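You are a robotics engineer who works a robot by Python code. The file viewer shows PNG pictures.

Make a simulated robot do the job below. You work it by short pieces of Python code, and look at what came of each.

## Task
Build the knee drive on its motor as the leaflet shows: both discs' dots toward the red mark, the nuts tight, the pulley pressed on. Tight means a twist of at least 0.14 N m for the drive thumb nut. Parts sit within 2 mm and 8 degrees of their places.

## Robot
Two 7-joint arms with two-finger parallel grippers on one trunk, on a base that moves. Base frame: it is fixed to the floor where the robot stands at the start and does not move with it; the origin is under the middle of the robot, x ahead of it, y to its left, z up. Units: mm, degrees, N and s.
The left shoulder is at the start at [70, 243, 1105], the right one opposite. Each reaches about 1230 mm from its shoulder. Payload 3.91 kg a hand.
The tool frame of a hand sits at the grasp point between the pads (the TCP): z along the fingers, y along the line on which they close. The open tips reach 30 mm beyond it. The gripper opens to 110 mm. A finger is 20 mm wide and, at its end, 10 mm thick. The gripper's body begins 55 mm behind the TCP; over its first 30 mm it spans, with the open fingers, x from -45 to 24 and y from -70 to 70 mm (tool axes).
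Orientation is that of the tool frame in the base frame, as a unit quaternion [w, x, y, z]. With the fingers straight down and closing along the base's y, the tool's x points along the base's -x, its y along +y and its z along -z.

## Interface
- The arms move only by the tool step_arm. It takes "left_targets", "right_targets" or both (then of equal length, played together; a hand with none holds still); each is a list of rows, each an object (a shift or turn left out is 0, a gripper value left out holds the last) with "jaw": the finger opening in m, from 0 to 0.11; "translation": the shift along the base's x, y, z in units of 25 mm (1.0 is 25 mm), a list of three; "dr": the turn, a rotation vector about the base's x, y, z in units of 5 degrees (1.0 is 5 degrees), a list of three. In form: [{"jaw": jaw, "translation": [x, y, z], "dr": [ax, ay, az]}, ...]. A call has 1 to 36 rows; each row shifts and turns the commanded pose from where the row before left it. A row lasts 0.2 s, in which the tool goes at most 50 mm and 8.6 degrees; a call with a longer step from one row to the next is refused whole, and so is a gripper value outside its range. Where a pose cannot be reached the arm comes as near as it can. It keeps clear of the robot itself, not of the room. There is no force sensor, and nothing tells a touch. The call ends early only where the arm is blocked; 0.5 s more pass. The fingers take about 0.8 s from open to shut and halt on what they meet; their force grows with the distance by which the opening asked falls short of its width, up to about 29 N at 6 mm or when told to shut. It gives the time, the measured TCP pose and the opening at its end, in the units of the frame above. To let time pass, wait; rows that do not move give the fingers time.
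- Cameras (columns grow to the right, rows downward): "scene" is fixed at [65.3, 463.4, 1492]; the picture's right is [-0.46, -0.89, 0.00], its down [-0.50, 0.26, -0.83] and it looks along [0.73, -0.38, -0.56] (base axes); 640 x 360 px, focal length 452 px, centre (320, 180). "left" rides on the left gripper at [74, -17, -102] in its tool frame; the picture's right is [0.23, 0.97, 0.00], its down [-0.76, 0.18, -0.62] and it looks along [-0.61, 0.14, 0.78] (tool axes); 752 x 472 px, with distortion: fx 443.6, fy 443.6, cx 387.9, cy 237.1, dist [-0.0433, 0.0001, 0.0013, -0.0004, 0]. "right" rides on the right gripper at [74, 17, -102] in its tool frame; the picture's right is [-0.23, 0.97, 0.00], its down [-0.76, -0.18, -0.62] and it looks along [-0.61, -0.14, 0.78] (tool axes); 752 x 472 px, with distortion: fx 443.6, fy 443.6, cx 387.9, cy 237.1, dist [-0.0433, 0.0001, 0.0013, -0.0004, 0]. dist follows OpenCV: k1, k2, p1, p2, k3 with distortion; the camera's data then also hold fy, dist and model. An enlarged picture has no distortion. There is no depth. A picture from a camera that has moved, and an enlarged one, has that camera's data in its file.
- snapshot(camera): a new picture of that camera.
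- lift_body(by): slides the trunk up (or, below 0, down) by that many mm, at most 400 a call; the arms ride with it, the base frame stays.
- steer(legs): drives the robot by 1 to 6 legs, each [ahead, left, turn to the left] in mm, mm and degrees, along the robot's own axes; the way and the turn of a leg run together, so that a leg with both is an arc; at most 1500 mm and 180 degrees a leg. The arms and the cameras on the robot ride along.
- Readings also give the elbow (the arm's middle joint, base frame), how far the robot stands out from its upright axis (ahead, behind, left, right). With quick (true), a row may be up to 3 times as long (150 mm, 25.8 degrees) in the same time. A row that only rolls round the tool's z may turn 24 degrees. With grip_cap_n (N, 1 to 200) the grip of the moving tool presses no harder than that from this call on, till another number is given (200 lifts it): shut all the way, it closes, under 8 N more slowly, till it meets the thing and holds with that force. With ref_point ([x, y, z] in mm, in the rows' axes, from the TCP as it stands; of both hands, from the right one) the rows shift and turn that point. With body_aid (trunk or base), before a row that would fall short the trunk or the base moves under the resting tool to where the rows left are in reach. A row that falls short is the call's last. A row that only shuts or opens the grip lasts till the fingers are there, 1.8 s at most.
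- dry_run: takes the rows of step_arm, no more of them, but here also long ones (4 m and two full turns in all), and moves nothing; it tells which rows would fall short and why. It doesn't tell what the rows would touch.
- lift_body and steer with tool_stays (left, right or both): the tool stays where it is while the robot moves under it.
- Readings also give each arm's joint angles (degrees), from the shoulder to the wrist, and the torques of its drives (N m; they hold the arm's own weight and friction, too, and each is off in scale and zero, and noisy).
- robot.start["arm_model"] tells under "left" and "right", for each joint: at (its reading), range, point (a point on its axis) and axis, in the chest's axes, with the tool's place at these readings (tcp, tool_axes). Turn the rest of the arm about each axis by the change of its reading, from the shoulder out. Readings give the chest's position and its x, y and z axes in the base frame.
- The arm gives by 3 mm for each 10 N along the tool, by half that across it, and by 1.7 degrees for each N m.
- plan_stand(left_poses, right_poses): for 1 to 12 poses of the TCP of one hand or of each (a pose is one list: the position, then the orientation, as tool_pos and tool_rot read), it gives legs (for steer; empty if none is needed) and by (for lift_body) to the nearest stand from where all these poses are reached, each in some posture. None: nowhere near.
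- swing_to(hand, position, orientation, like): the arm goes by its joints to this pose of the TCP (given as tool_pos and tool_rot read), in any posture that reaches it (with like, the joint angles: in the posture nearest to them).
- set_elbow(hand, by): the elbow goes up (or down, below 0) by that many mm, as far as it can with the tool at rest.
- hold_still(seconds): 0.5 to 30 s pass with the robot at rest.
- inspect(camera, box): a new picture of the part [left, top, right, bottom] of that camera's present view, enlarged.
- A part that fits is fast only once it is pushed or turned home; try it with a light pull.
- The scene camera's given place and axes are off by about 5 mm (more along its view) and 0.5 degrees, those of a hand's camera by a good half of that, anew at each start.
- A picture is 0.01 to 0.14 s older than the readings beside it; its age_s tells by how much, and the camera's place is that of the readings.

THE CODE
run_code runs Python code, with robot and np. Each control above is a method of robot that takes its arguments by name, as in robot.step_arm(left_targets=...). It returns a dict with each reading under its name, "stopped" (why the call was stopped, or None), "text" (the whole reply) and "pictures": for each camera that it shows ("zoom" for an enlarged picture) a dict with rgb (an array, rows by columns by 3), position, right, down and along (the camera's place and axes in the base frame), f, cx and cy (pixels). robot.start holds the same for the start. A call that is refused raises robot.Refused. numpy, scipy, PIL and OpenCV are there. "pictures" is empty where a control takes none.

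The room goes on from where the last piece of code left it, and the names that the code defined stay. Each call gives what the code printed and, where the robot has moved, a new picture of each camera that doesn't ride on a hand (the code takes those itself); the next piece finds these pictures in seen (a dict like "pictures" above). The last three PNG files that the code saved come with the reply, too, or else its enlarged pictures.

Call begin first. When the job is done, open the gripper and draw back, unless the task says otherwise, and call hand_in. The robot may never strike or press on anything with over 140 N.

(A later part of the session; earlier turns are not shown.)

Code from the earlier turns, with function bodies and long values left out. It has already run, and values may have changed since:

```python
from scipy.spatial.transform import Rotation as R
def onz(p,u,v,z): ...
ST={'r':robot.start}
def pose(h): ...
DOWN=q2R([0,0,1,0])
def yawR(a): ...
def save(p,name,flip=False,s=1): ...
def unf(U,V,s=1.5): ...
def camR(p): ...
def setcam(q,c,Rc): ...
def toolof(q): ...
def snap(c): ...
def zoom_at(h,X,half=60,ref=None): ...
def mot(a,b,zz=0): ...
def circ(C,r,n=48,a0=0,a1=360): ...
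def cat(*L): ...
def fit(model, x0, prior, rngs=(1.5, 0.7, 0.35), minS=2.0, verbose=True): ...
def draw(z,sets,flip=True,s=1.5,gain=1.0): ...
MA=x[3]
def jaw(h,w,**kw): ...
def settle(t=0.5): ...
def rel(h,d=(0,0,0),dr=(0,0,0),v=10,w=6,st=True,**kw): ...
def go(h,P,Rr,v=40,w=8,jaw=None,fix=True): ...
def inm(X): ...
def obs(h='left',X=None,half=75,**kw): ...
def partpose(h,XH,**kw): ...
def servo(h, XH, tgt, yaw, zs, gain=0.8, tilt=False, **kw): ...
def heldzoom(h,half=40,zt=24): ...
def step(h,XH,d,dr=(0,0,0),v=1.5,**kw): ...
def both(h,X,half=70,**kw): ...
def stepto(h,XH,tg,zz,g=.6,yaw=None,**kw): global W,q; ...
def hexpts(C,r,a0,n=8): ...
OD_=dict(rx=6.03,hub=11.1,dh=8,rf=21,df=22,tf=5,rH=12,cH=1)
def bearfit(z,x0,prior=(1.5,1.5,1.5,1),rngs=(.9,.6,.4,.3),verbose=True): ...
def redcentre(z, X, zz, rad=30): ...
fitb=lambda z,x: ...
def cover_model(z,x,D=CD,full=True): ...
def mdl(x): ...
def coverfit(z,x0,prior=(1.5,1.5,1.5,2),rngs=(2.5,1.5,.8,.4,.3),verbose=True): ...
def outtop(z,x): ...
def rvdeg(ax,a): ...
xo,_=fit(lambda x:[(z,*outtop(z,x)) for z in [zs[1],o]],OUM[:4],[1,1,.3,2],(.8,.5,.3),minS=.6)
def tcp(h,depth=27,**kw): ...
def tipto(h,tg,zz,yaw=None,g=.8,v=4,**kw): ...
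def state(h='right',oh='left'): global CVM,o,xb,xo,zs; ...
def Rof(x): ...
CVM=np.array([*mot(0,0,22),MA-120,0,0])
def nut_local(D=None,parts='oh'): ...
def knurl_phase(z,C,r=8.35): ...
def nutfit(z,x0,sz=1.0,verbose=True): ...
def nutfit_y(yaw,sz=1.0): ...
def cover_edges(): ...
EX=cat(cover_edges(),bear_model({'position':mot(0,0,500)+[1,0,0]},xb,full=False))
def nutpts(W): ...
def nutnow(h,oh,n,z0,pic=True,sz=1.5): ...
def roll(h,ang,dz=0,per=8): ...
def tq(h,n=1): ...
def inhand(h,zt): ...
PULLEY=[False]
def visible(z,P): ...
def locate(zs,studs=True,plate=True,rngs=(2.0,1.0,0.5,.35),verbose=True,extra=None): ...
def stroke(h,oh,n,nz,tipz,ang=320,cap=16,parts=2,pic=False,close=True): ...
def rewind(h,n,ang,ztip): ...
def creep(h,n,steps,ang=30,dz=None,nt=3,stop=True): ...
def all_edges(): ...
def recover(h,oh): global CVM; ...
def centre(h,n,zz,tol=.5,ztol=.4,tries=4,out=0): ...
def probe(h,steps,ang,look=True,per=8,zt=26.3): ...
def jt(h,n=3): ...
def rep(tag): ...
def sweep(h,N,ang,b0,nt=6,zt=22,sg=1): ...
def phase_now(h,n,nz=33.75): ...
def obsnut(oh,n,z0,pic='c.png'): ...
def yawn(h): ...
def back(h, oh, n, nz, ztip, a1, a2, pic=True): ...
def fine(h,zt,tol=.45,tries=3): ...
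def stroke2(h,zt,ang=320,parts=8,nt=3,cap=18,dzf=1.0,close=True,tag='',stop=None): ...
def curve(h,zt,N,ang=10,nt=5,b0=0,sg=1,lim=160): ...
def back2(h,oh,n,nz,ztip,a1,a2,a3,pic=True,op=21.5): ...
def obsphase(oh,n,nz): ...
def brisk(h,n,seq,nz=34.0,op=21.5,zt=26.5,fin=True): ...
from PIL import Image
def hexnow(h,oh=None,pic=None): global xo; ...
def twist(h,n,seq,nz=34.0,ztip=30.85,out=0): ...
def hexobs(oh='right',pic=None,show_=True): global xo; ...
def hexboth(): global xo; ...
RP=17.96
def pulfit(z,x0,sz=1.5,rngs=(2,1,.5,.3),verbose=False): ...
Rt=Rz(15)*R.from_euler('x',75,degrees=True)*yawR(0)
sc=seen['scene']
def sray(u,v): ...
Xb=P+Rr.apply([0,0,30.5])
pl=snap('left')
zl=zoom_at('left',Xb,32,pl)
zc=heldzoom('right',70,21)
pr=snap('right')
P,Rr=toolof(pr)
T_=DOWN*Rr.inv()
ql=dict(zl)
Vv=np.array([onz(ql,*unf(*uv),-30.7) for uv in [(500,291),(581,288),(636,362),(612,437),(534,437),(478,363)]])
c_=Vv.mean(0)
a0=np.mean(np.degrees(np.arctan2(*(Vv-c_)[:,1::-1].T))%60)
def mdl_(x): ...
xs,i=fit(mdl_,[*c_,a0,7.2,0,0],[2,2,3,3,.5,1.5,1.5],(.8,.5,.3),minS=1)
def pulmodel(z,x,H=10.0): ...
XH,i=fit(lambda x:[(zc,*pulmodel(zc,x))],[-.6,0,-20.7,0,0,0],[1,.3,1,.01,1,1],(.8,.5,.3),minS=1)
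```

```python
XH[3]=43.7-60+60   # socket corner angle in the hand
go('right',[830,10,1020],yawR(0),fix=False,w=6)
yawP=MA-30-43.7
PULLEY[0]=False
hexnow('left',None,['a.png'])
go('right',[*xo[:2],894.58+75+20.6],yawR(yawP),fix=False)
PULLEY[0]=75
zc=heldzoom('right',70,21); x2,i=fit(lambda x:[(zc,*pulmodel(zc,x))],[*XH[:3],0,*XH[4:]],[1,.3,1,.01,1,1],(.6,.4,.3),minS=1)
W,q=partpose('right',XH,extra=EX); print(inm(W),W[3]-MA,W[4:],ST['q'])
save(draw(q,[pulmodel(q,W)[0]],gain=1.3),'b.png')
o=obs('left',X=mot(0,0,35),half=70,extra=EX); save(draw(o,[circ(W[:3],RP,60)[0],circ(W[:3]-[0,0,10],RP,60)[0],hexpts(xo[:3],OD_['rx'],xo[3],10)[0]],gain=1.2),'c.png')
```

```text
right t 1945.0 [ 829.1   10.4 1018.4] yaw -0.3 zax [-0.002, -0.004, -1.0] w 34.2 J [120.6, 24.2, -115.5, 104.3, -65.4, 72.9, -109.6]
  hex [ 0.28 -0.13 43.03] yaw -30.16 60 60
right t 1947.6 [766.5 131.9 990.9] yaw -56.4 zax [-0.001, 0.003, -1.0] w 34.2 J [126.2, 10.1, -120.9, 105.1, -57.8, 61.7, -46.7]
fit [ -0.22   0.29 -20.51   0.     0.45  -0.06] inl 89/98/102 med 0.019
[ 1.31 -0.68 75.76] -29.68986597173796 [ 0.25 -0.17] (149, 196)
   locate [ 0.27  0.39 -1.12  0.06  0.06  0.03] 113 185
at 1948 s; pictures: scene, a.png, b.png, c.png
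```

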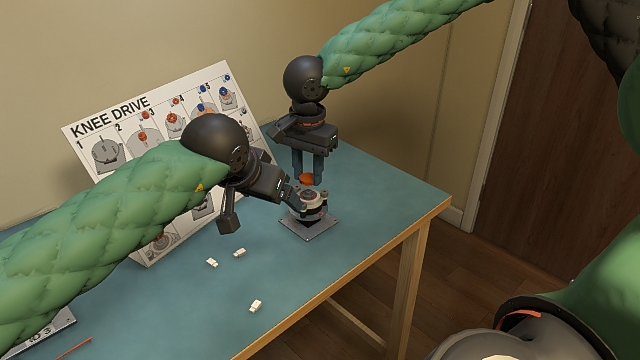

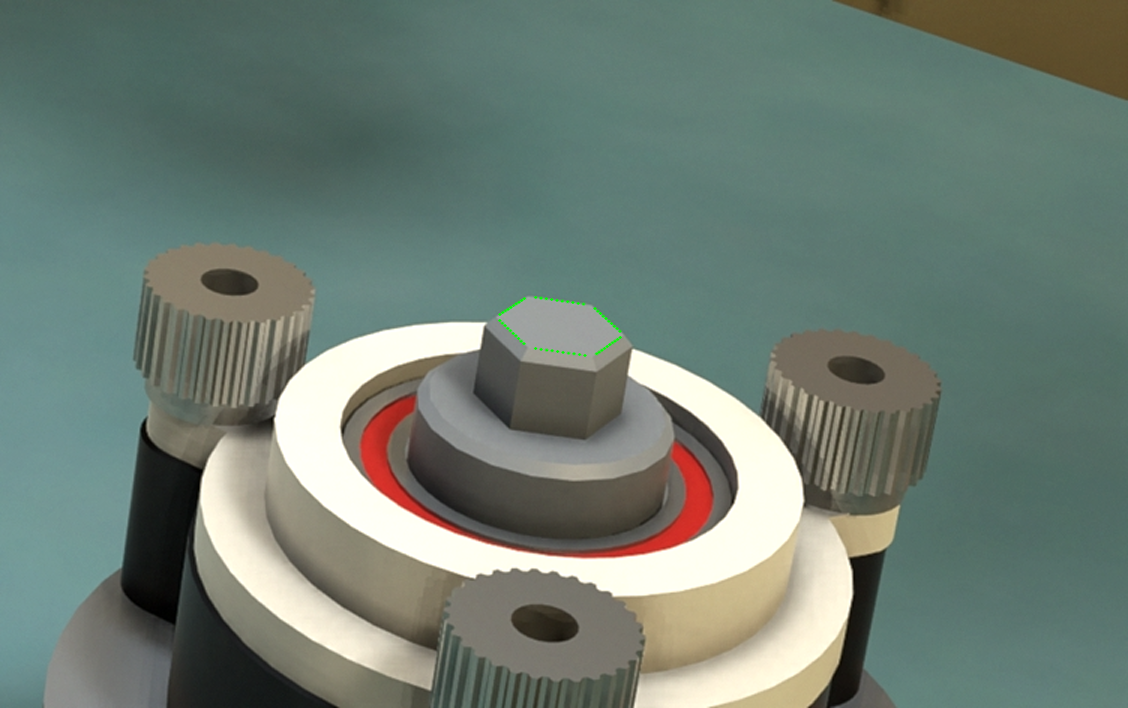

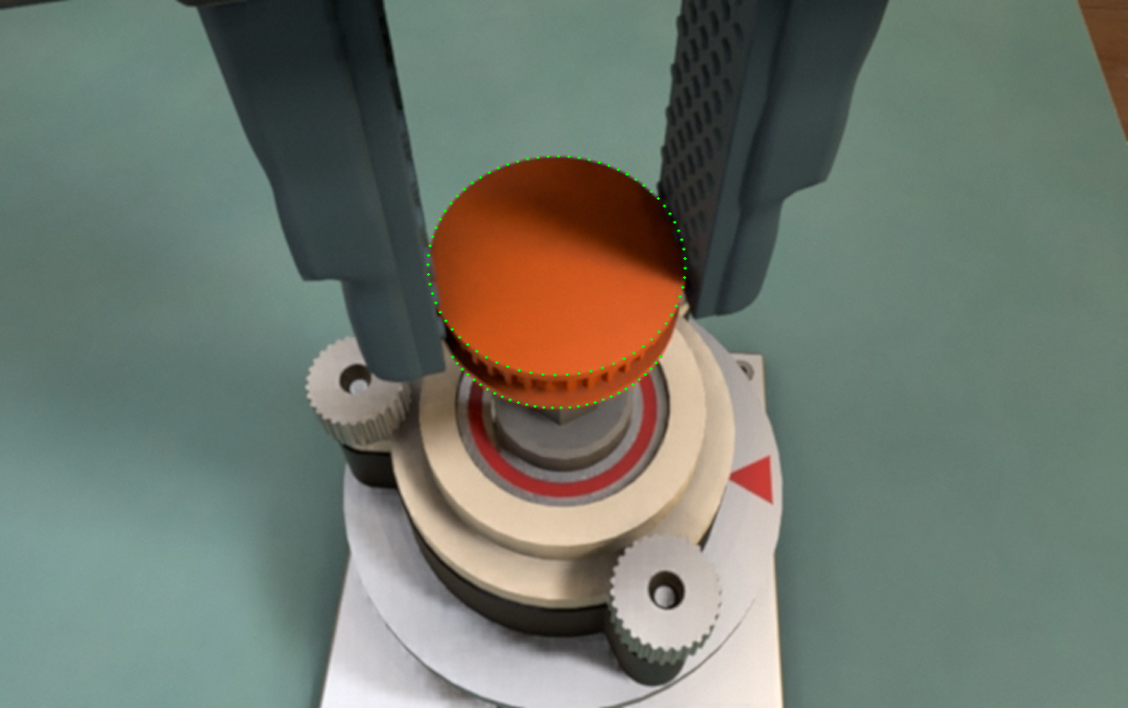

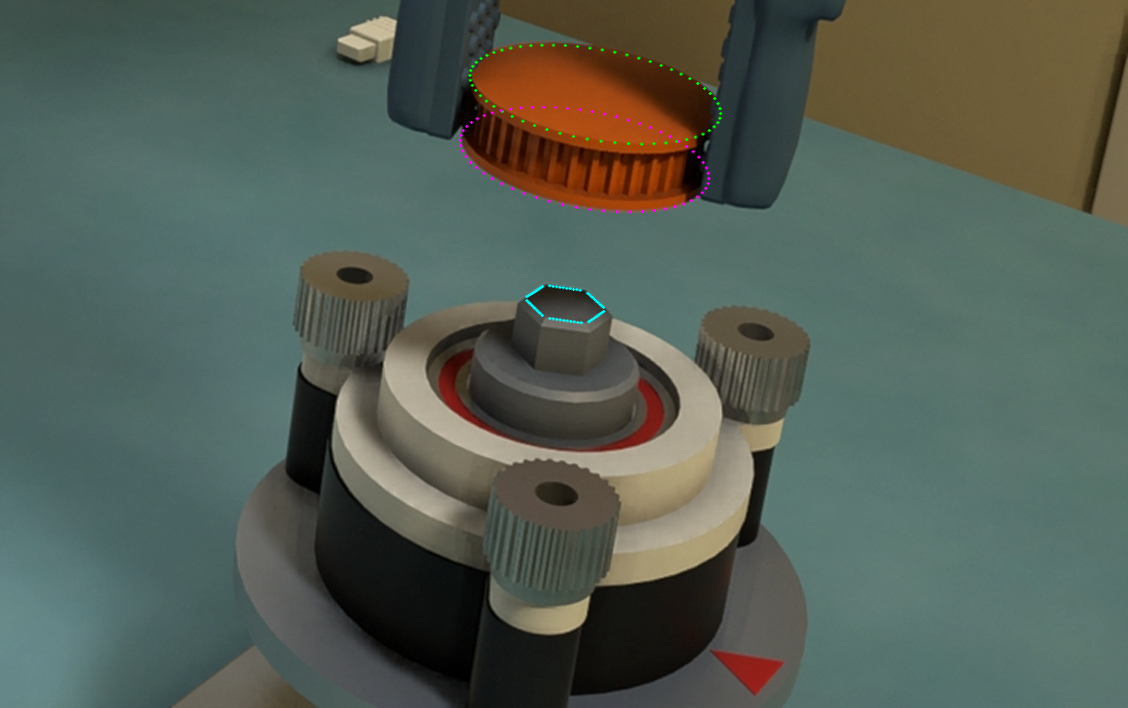

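```python
TGP=(0.3,-0.1); XH[:3]=(XH[:3]+x2[:3])/2
PULLEY[0]=60
W,q=servo('right',XH,TGP,-30.1,[63,57,55],tilt=True,extra=EX)
def pulobs(W0,oh='left',pic='c.png'):
    o=obs(oh,X=mot(0,0,25),half=65,extra=EX,verbose=False); oz=zoom_at(oh,W0[:3]-[0,0,7],34); setcam(oz,o['position'],camR(o))
    def m_(x):
        Pp,Nn=pulmodel(oz,x); v=visible(oz,Pp); return [(oz,Pp[vv],Nn[vv])]
    pz=PULLEY[0]; PULLEY[0]=False; vv=visible(oz,pulmodel(oz,W0)[0]); PULLEY[0]=pz
    x,i=fit(m_,W0,[.4,.4,1.5,.01,1.5,1.5],(.8,.5,.3),minS=1,verbose=False)
    print('  observer: pulley',inm(x),'tilt',x[4:],i['inl'],i['tot'])
    if pic: save(draw(oz,[pulmodel(oz,x)[0]],gain=1.3),pic)
    return x
xq=pulobs(W)
for zz in [54,52.8,51.5]:
    PULLEY[0]=zz; stepto('right',XH,TGP,zz,yaw=-30.1,extra=EX)
xq=pulobs(W)
```

```text
at [ 1.31 -0.6  75.82] yaw err -0.42 tilt [ 0.26 -0.17]
at [ 0.45  0.36 63.04] yaw err 0.13 tilt [ 0.2  -0.17]
at [ 0.22  0.73 56.18] yaw err 0.19 tilt [ 0.17 -0.25]
at [ 0.24 -0.76 55.03] yaw err 0.04 tilt [-0.21  0.22]
  observer: pulley [-0.17 -0.22 55.64] tilt [-0.38 -0.27] 77 78
step [ 0.03  0.4  -1.03] -> [ 0.04 -0.03 54.73] yaw -30.22 tilt [-0.26  0.08]
step [ 0.16 -0.04 -1.93] -> [ 0.31 -0.17 52.3 ] yaw -30.23 tilt [-0.31  0.16]
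step [-0.    0.04 -0.8 ] -> [ 0.14 -0.39 51.35] yaw -30.23 tilt [-0.28  0.16]
  observer: pulley [-0.28  0.25 51.96] tilt [-0.41 -0.3 ] 79 79
at 1955 s; pictures: scene, c.png
```

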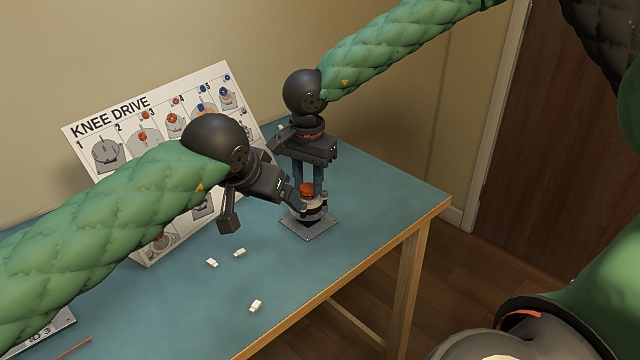

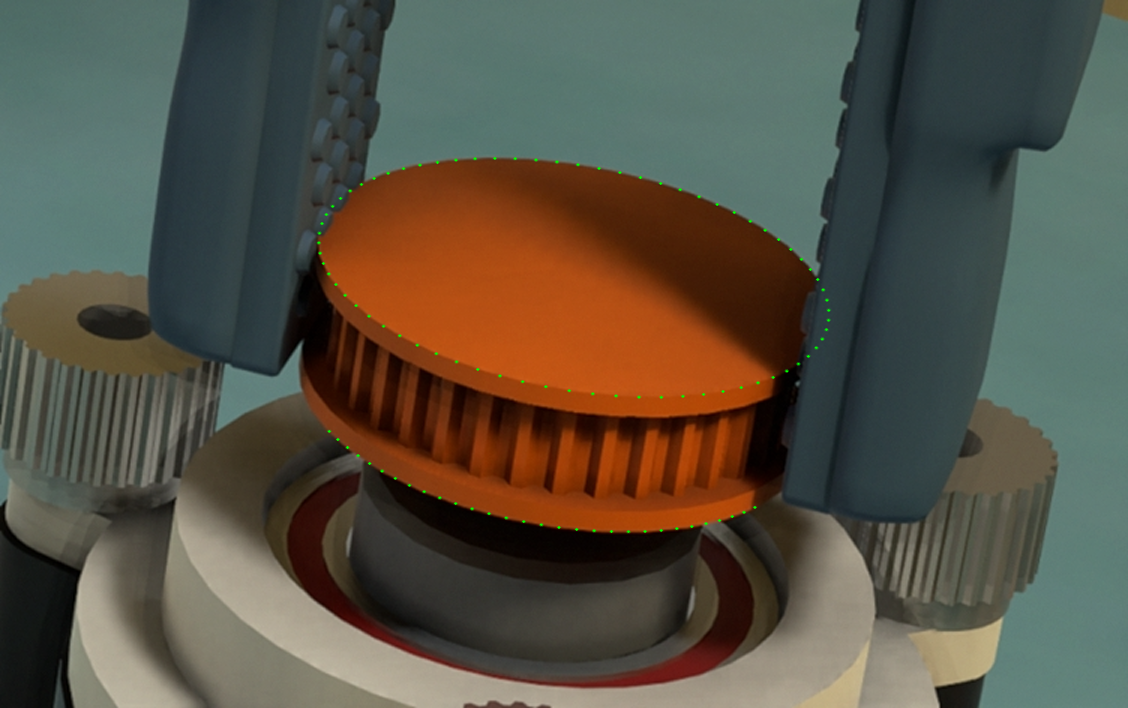

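```python
for k in range(5):
    PULLEY[0]=inm(W)[2]-1
    m=inm(W); W,q=step('right',XH,[0,0,-1.3],extra=EX)
    xq=pulobs(W,pic='c.png')
    if inm(xq)[2]-inm(W)[2]>1.5 or abs(inm(W)[2]-m[2])<.1: break
zc=heldzoom('right',70,21); x2,i=fit(lambda x:[(zc,*pulmodel(zc,x))],[*XH[:3],0,*XH[4:]],[1,.3,1,.01,1,1],(.8,.5,.3),minS=1); print(jt('right'))
```

```text
step [0, 0, -1.3] -> [-0.02  0.12 49.79] yaw -30.20 tilt [-0.24  0.14]
  observer: pulley [-0.4   0.7  50.34] tilt [-0.37 -0.21] 78 78
step [0, 0, -1.3] -> [-0.09 -0.59 48.24] yaw -30.23 tilt [-0.28  0.19]
  observer: pulley [-0.48 -0.1  48.72] tilt [-0.36 -0.15] 79 79
step [0, 0, -1.3] -> [-0.26  0.05 47.76] yaw -30.22 tilt [-0.31  0.13]
  observer: pulley [-0.63  0.56 48.23] tilt [-0.34 -0.18] 78 78
step [0, 0, -1.3] -> [-0.2  -0.63 46.23] yaw -30.23 tilt [-0.24  0.19]
  observer: pulley [-0.66  0.   46.83] tilt [-0.36 -0.24] 78 79
step [0, 0, -1.3] -> [ 0.22 -0.34 45.45] yaw -30.24 tilt [-0.3   0.16]
  observer: pulley [-0.21  0.25 45.96] tilt [-0.37 -0.22] 77 78
fit [ -0.28   0.31 -20.41   0.     0.48   0.04] inl 89/98/102 med 0.021
[ 46.48   6.8   16.64 -11.5    0.09   0.43  -0.41]
at 1962 s; pictures: scene, c.png
```

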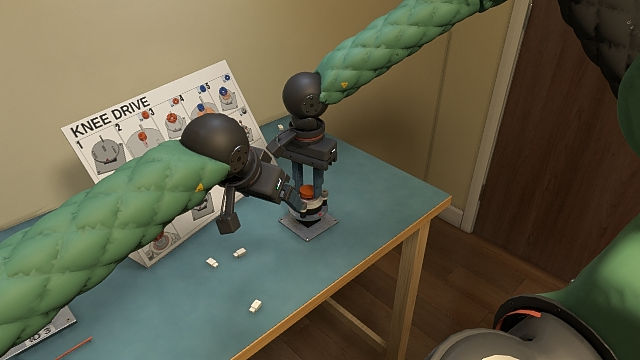

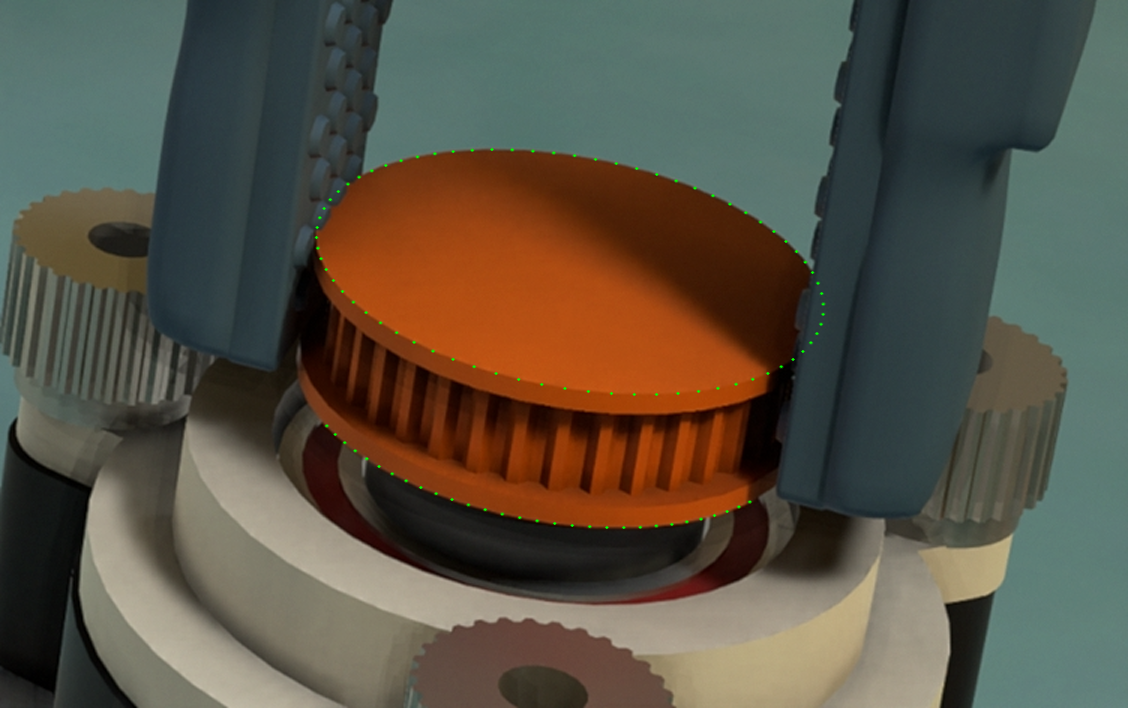

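```python
PULLEY[0]=45
for k in range(2):
    W,q=step('right',XH,[0,0,-1.1],extra=EX); xq=pulobs(W,pic='c.png')
zc=heldzoom('right',70,21); x2,i=fit(lambda x:[(zc,*pulmodel(zc,x))],[*XH[:3],0,*XH[4:]],[1,.3,1,.01,1,1],(.8,.5,.3),minS=1); print(jt('right'))
jaw('right',46); settle()
rel('right',(0,0,22),v=4)
def pulboth(h='right',oh='left',x0=None,pics=('a.png','c.png')):
    zs=both(h,mot(0,0,42),60,extra=EX,verbose=False); q1=ST['q']
    o=obs(oh,X=mot(0,0,25),half=65,extra=EX,verbose=False); oz=zoom_at(oh,mot(0,0,38),34); setcam(oz,o['position'],camR(o))
    x0=np.array([*mot(0,0,45),0,0,0]) if x0 is None else x0
    pz=PULLEY[0]; PULLEY[0]=False; vs=[visible(z,pulmodel(z,x0)[0]) for z in (zs[1],oz)]; PULLEY[0]=pz
    x,i=fit(lambda x:[(z,*[a[v] for a in pulmodel(z,x)]) for z,v in zip((zs[1],oz),vs)],x0,[1,1,1.5,.01,1.5,1.5],(.9,.5,.3),minS=1,verbose=False)
    print('  pulley',inm(x),'tilt',x[4:],i['inl'],i['tot'],q1,ST['q'])
    for z,nm in zip((zs[1],oz),pics): save(draw(z,[pulmodel(z,x)[0]],gain=1.3),nm)
    return x
xq=pulboth()
```

```text
step [0, 0, -1.1] -> [ 0.13 -0.21 45.09] yaw -30.19 tilt [-0.18  0.24]
  observer: pulley [-0.3   0.36 45.59] tilt [-0.25 -0.06] 78 78
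step [0, 0, -1.1] -> [ 0.38 -0.16 45.08] yaw -30.23 tilt [-0.22  0.26]
  observer: pulley [-0.07  0.4  45.58] tilt [-0.25 -0.05] 77 77
fit [ -0.28   0.3  -20.41   0.     0.45   0.13] inl 88/98/102 med 0.020
[ 42.97   5.44  14.85 -11.01  -0.37   0.18  -0.37]
right width 46.3
   locate [ 0.31  0.07 -1.62  0.1   0.09 -0.01] 115 194
  pulley [ 0.64  0.05 45.27] tilt [ 0.13 -0.23] 174 204 (234, 342) (115, 194)
at 1969 s; pictures: scene, a.png, c.png
```

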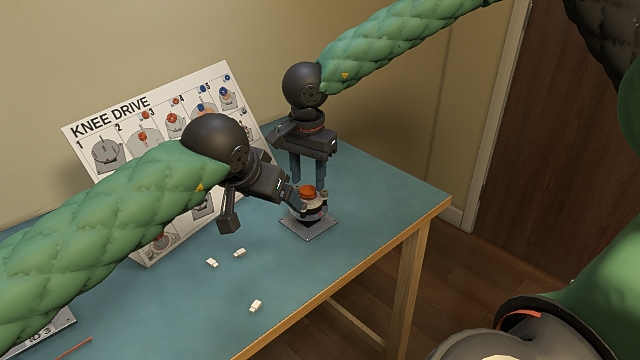

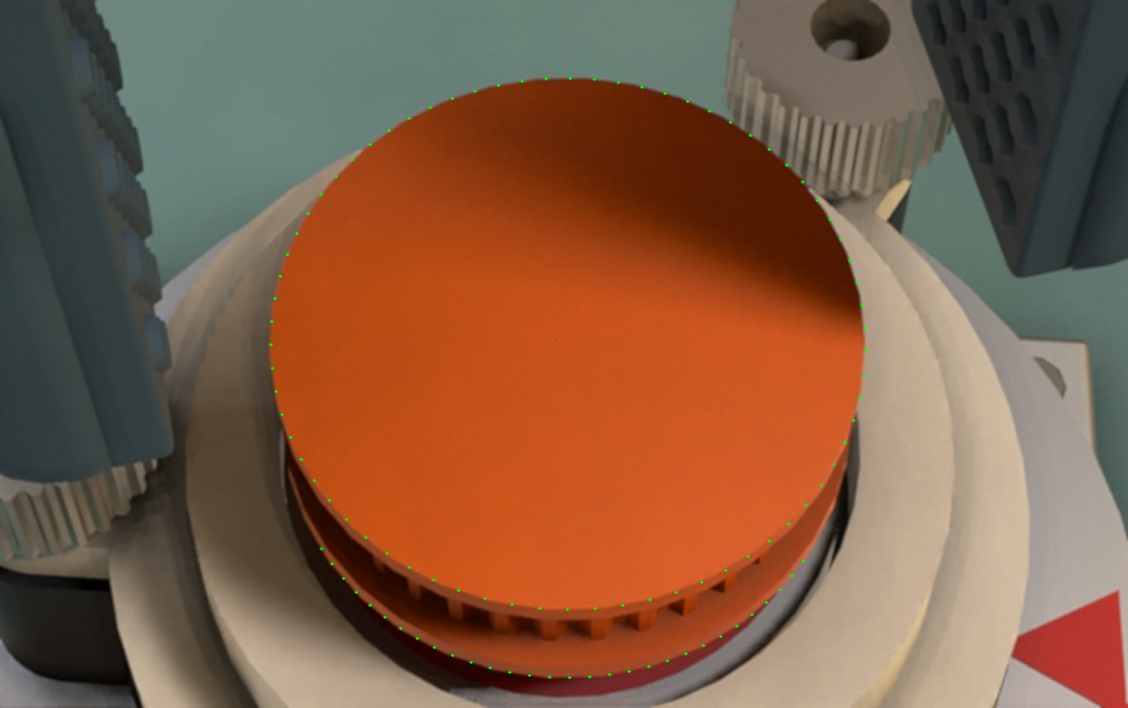

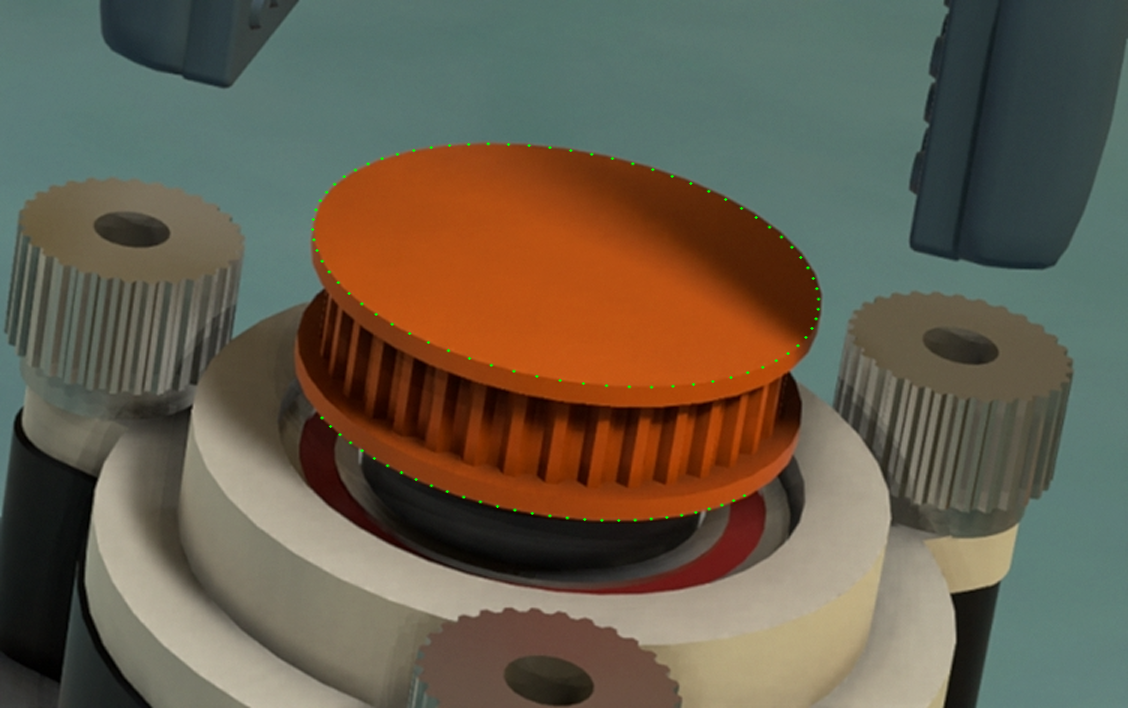

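```python
jaw('right',0,grip_cap_n=200); settle()
for zz in [50,46.5]:
    m,q=tipto('right',inm(xq)[:2],zz,extra=EX)
t0=jt('right'); print(t0); z0=pose('right')[0][2]
x_=pulobs(xq,pic=None); cmd=0; gap=m[2]-45.2
for d in [gap+1.5,1.5,3,3]:
    r=rel('right',(0,0,-d),v=1); cmd+=d; t=jt('right',2)
    print('commanded past contact %.1f'%(cmd-gap),'tcp moved %.1f'%(z0-pose('right')[0][2]),'dtorque',t-t0,r['stopped'])
    x_=pulobs(xq,pic='c.png')
```

```text
right width 0.0
tip [-0.16  0.23 49.87] yaw -73.90
tip [ 0.44  0.18 47.41] yaw -73.89
[ 46.04   6.55  17.1  -11.89   0.04   0.44  -0.37]
  observer: pulley [ 0.19  0.67 45.69] tilt [-0.11 -0.03] 79 83
commanded past contact 1.5 tcp moved 0.8 dtorque [-3.55 -0.17 -2.83  1.45 -0.22  0.37 -0.02] None
   locate [ 0.49  0.1  -1.58  0.1   0.09  0.  ] 117 196
  observer: pulley [ 0.31  0.65 45.7 ] tilt [-0.05  0.03] 78 82
commanded past contact 3.0 tcp moved 0.8 dtorque [-6.34 -1.2  -4.9   1.63 -0.37  0.25 -0.08] None
  observer: pulley [ 0.29  0.69 45.71] tilt [-0.1   0.05] 79 83
commanded past contact 6.0 tcp moved 0.9 dtorque [-10.16  -2.87  -6.99   3.25  -0.45   0.01  -0.02] None
  observer: pulley [ 0.31  0.71 45.7 ] tilt [-0.13  0.08] 78 82
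commanded past contact 9.0 tcp moved 1.0 dtorque [-13.05  -3.44  -8.83   4.2   -0.6   -0.21  -0.01] None
  observer: pulley [ 0.34  0.72 45.69] tilt [-0.17  0.05] 78 82
at 1983 s; pictures: scene, c.png
```

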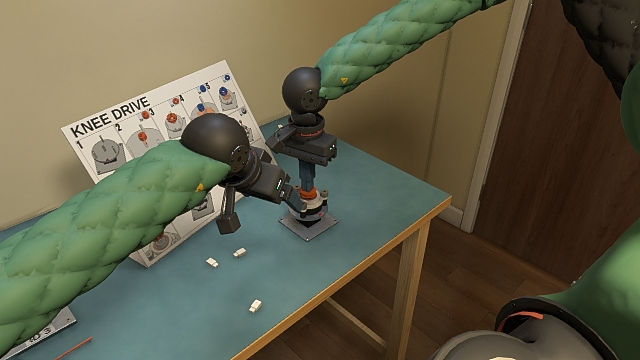

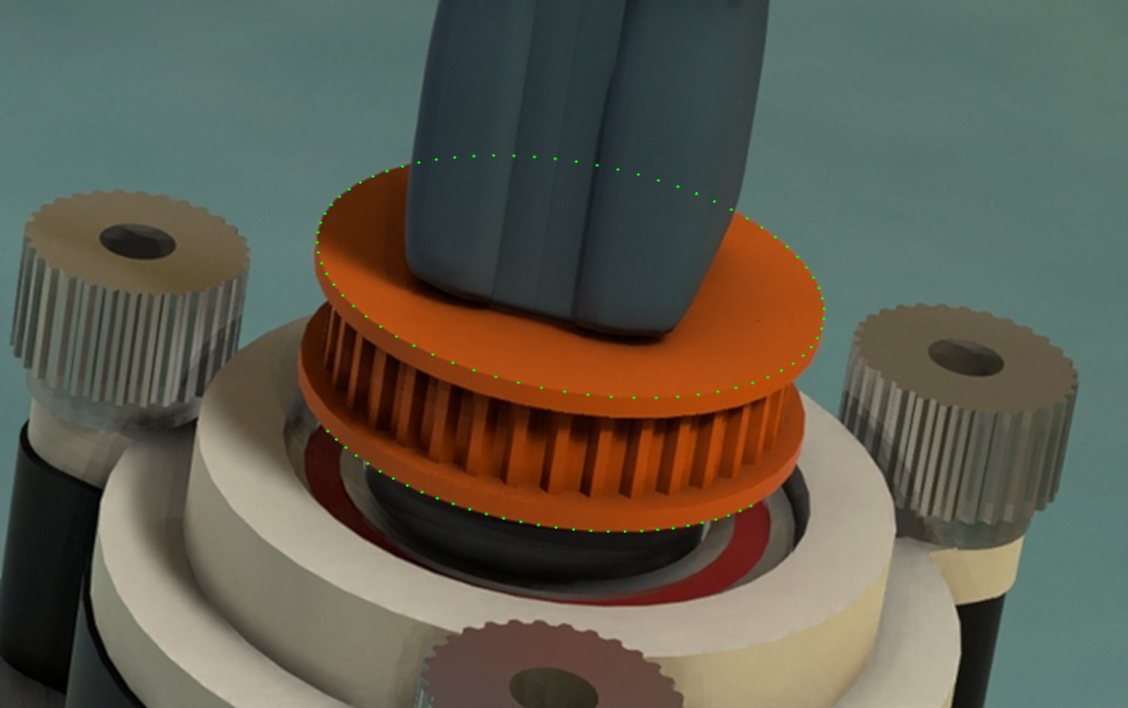

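```python
rel('right',(0,0,20),v=3)
jaw('right',48)
xq=pulboth(pics=())
for zz in [48,41,37]:
    m,q=tipto('right',inm(xq)[:2],zz,extra=EX)
jaw('right',0,grip_cap_n=20); settle()
t0=jt('right'); z0=pose('right')[0][2]; x_=pulobs(xq,pic='a.png'); cmd=0
for d in [1,1,1,1]:
    r=rel('right',(0,0,d),v=1); cmd+=d; t=jt('right',2)
    print('pulled %.1f'%cmd,'tcp moved %.1f'%(pose('right')[0][2]-z0),'dtorque',t-t0)
    x_=pulobs(x_,pic='c.png')
    if inm(x_)[2]>48.3: break
zc=heldzoom('right',70,21); x2,i=fit(lambda x:[(zc,*pulmodel(zc,x))],[*XH[:3],0,*XH[4:]],[1,.3,1,.01,1,1],(1.5,.8,.5,.3),minS=1)
```

```text
right width 48.3
  pulley [ 0.62 -0.05 45.27] tilt [ 0.14 -0.29] 172 204 (252, 362) (126, 195)
tip [ 1.28  0.14 47.55] yaw -73.96
tip [ 0.82 -0.67 41.47] yaw -73.92
tip [-0.16 -0.14 36.83] yaw -73.92
right width 34.0
  observer: pulley [ 0.31  0.62 45.32] tilt [-0.29  0.  ] 77 77
pulled 1.0 tcp moved 0.3 dtorque [ 1.49  1.44  0.08 -1.73 -0.29  0.01 -0.02]
  observer: pulley [ 0.34  1.08 45.99] tilt [-0.27  0.13] 77 77
pulled 2.0 tcp moved 0.6 dtorque [ 1.45  0.7   0.71 -1.31 -0.03 -0.09 -0.01]
  observer: pulley [ 0.02  1.46 46.34] tilt [-0.33  0.05] 78 78
pulled 3.0 tcp moved 1.1 dtorque [ 3.98  1.96  1.47 -3.06 -0.41 -0.21 -0.04]
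  observer: pulley [ 0.01  1.7  47.05] tilt [-0.19  0.09] 79 79
pulled 4.0 tcp moved 1.1 dtorque [ 4.34  2.    1.81 -3.19 -0.57 -0.12 -0.1 ]
  observer: pulley [-0.01  1.85 47.28] tilt [-0.16  0.09] 79 79
fit [ -0.23   0.28 -21.99   0.     0.15  -2.9 ] inl 77/101/102 med 0.060
at 2001 s; pictures: scene, a.png, c.png
```

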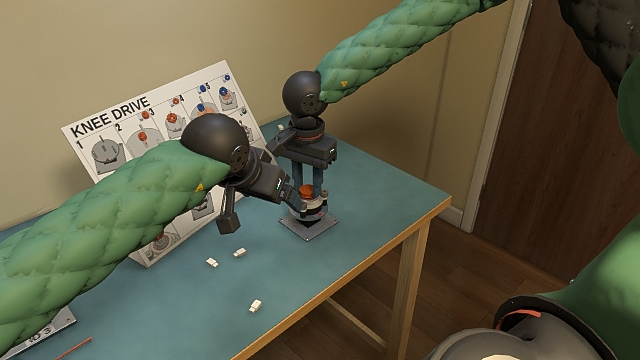

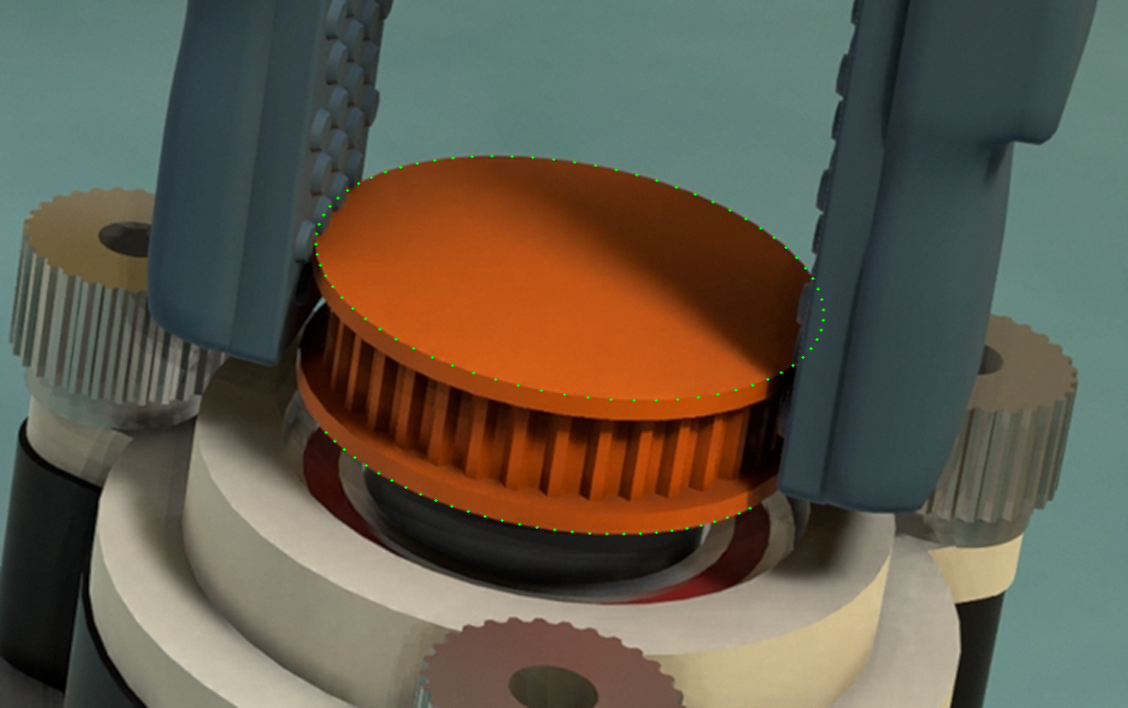

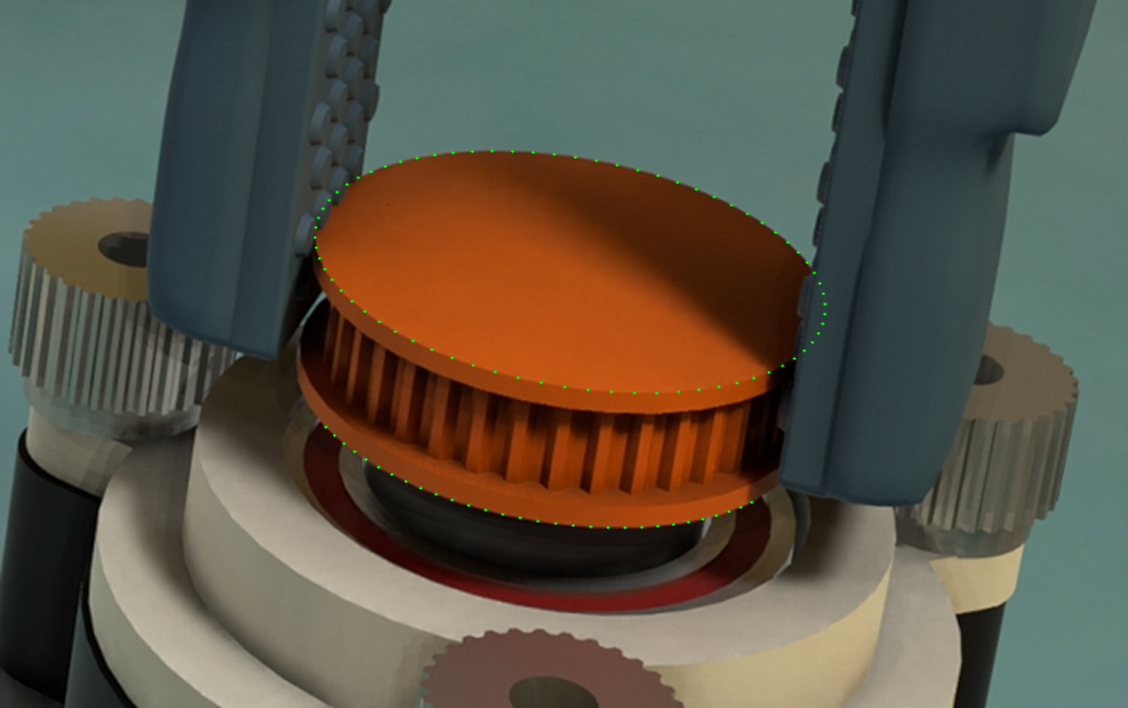

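```python
rel('right',(0,0,-4),v=1); x_=pulobs(xq,pic=None)
rel('right',(0,0,-1),v=1); x_=pulobs(xq,pic=None); print(jt('right',2)-t0)
jaw('right',48); settle(); rel('right',(0,0,20),v=4)
xq=pulboth(pics=())
jaw('right',0,grip_cap_n=200); settle()
for zz in [50,46.5]:
    m,q=tipto('right',inm(xq)[:2],zz,extra=EX)
t0=jt('right',2); gap=m[2]-45.2
rel('right',(0,0,-(gap+8)),v=1); print('dtorque',jt('right',2)-t0); x_=pulobs(xq,pic=None)
rel('right',(0,0,22),v=3); jaw('right',70)
xq=pulboth()
```

```text
observer: pulley [ 0.5   0.53 45.93] tilt [-0.24  0.09] 79 79
  observer: pulley [ 0.25  0.46 45.67] tilt [-0.14 -0.  ] 79 79
[-0.52  0.81 -1.56 -0.25 -0.24  0.49 -0.01]
right width 48.2
   locate [ 0.55  0.17 -1.64  0.09  0.11  0.02] 117 196
  pulley [ 0.75 -0.09 45.31] tilt [ 0.1  -0.28] 173 204 (252, 362) (117, 196)
right width 0.0
tip [ 0.79 -0.32 50.03] yaw -73.81
tip [ 0.69 -0.67 46.76] yaw -73.74
dtorque [-12.69  -3.95  -6.78   2.95  -0.6   -1.07   0.  ]
  observer: pulley [ 0.32  0.72 45.66] tilt [-0.27  0.05] 78 82
right width 70.1
  pulley [ 0.75  0.08 45.28] tilt [-0.02 -0.26] 177 204 (265, 380) (129, 196)
at 2019 s; pictures: scene, a.png, c.png
```

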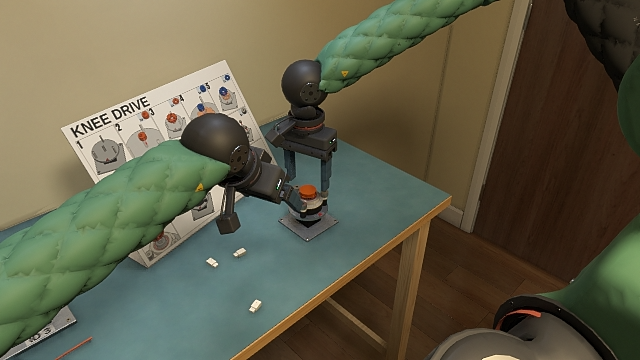

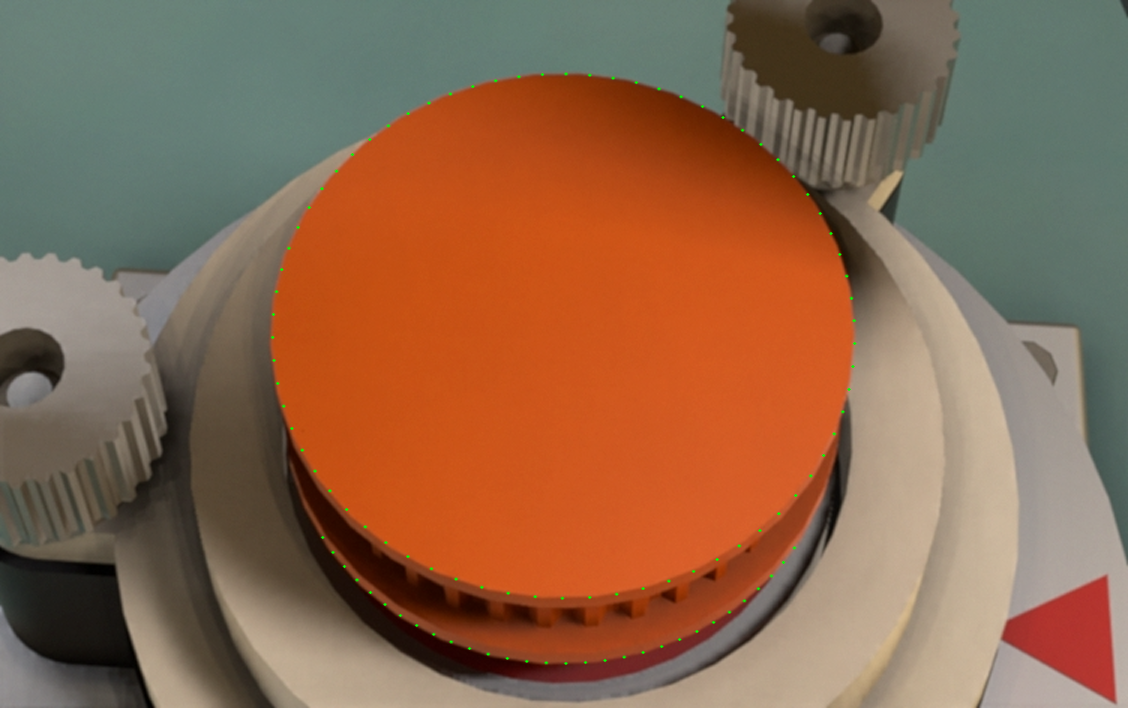

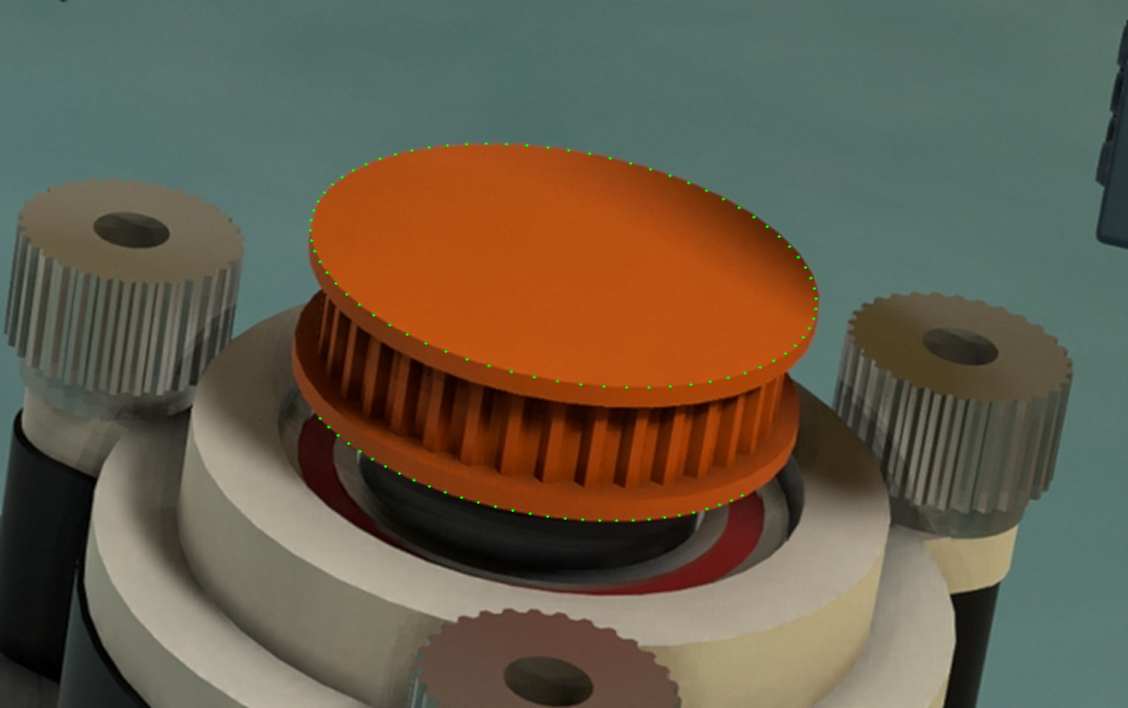

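```python
rel('right',(0,0,70),v=15); jaw('right',100)
go('right',[740,20,1080],yawR(0),fix=False)
go('right',[720,-120,1130],yawR(0),fix=False)
settle(8)
PULLEY[0]=45
for n in 'ABC': obsnut('left',n,34,None)
x_=pulobs(xq,pic=None)
o=obs('left',X=mot(0,0,15),half=70,extra=EX); save(draw(o,[],gain=1.25),'a.png')
vs=visible(o,cover_model(o,CVM)[0]); cv,i=fit(lambda x:[(o,*[a[vs] for a in cover_model(o,x)])],CVM,[.5,.5,.5,1,2,2],(.8,.4,.3),minS=.8); print('cover',inm(cv),cv[3]-MA,cv[4:])
p=snap('left'); z=zoom_at('left',np.array([975,190,905.]),110,p); save(draw(z,[],gain=1.1),'b.png')
```

```text
right width 100.1
right t 2024.3 [ 741.    22.8 1079. ] yaw -0.2 zax [0.0, 0.002, -1.0] w 100.1 J [125.6, 26.2, -110.6, 113.1, -61.8, 75.4, -102.3]
right t 2026.6 [ 721.6 -122.  1130.1] yaw 0.2 zax [-0.004, -0.002, -1.0] w 100.1 J [131.2, 41.8, -111.9, 119.1, -60.6, 82.6, -110.8]
  observer: nut top z 34.16 [0.22 0.14] 40
  observer: nut top z 33.97 [0.22 0.12] 40
  observer: nut top z 34.15 [-0.    0.01] 40
  observer: pulley [ 0.24  0.92 45.79] tilt [-0.15 -0.09] 101 102
   locate [ 0.62  0.22 -1.74  0.13  0.11  0.04] 162 253
fit [ 766.17  132.25  917.28 -103.4    -0.1    -0.08] inl 129/133/133 med 0.020
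cover [-0.22  0.53 22.71] -120.16968609003999 [-0.1  -0.08]
at 2035 s; pictures: scene, a.png, b.png
```

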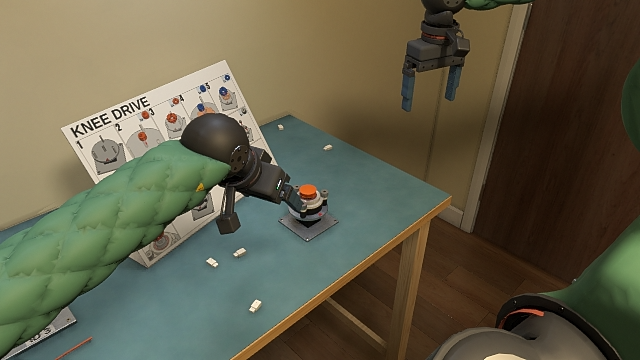

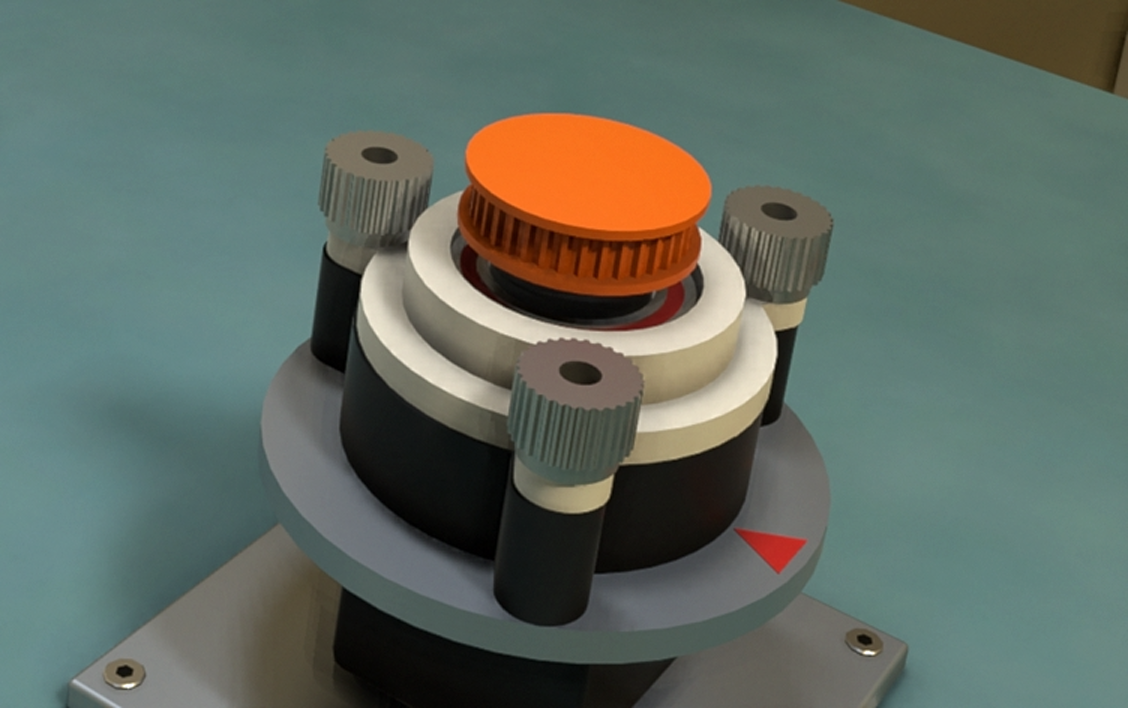

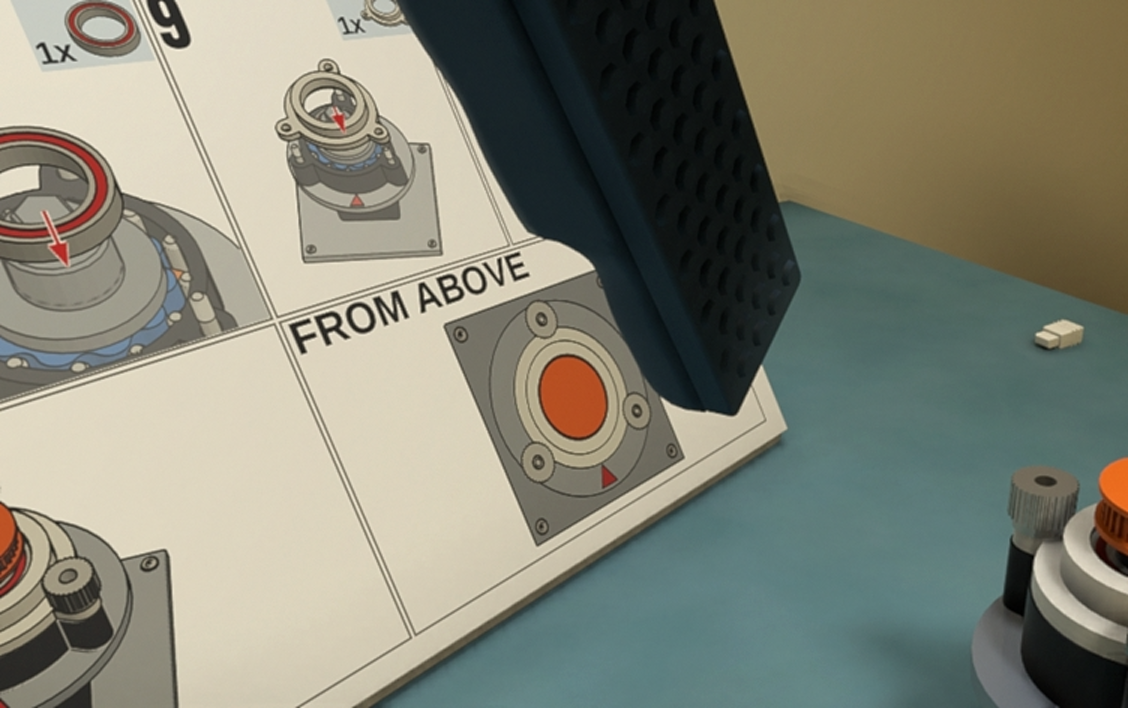

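```python
go('left',[720,240,1080],yawR(-10),fix=False,jaw=100)
go('left',[740,330,1170],yawR(0),fix=False)
settle(2)
p=snap('left'); save(p['rgb'],'a.png',True)
r=robot.inspect(camera='scene',box=[180,100,400,330]); Image.fromarray(np.asarray(r['pictures']['zoom']['rgb']).astype(np.uint8)).save('b.png')
Image.fromarray(np.asarray(robot.start['pictures']['scene']['rgb']).astype(np.uint8)).save('c.png')
```

```text
left t 2036.9 [ 722.3  237.6 1079.1] yaw -10.1 zax [-0.004, -0.004, -1.0] w 100.0 J [116.1, 57.2, -99.2, 123.3, -71.6, 92.7, -124.6]
left t 2038.6 [ 736.1  331.8 1169.8] yaw -0.1 zax [0.006, 0.002, -1.0] w 100.0 J [121.8, 62.7, -96.9, 116.0, -68.1, 102.4, -125.3]
at 2041 s; pictures: scene, a.png, b.png, c.png
```

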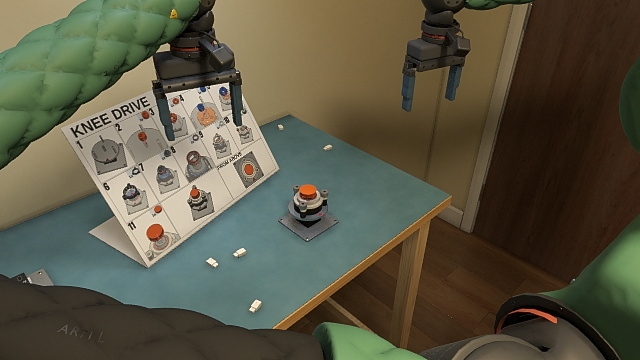

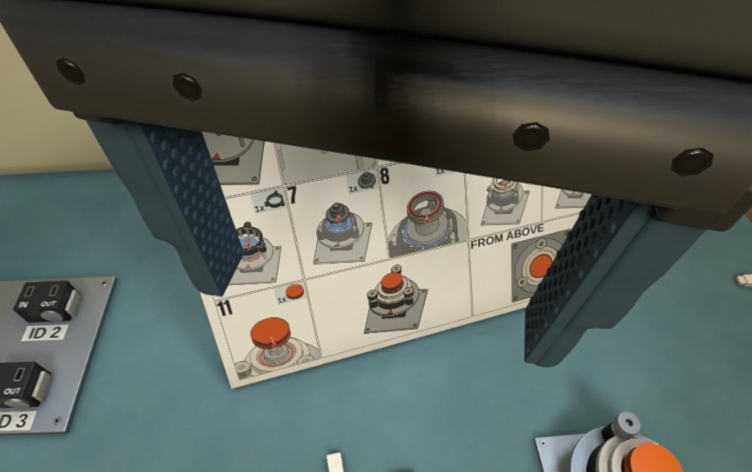

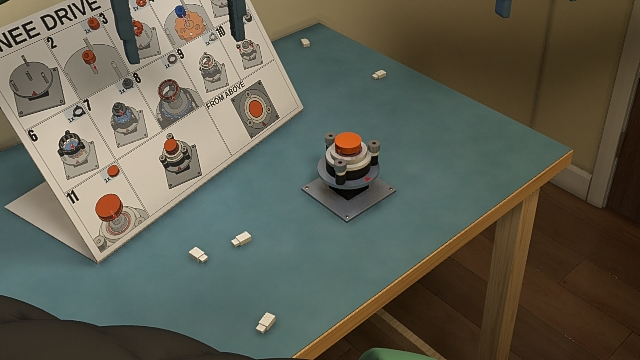

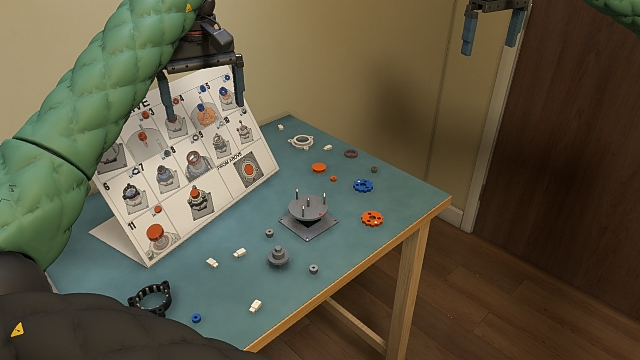

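Request:
hand_in()

```text
Handed in.
```

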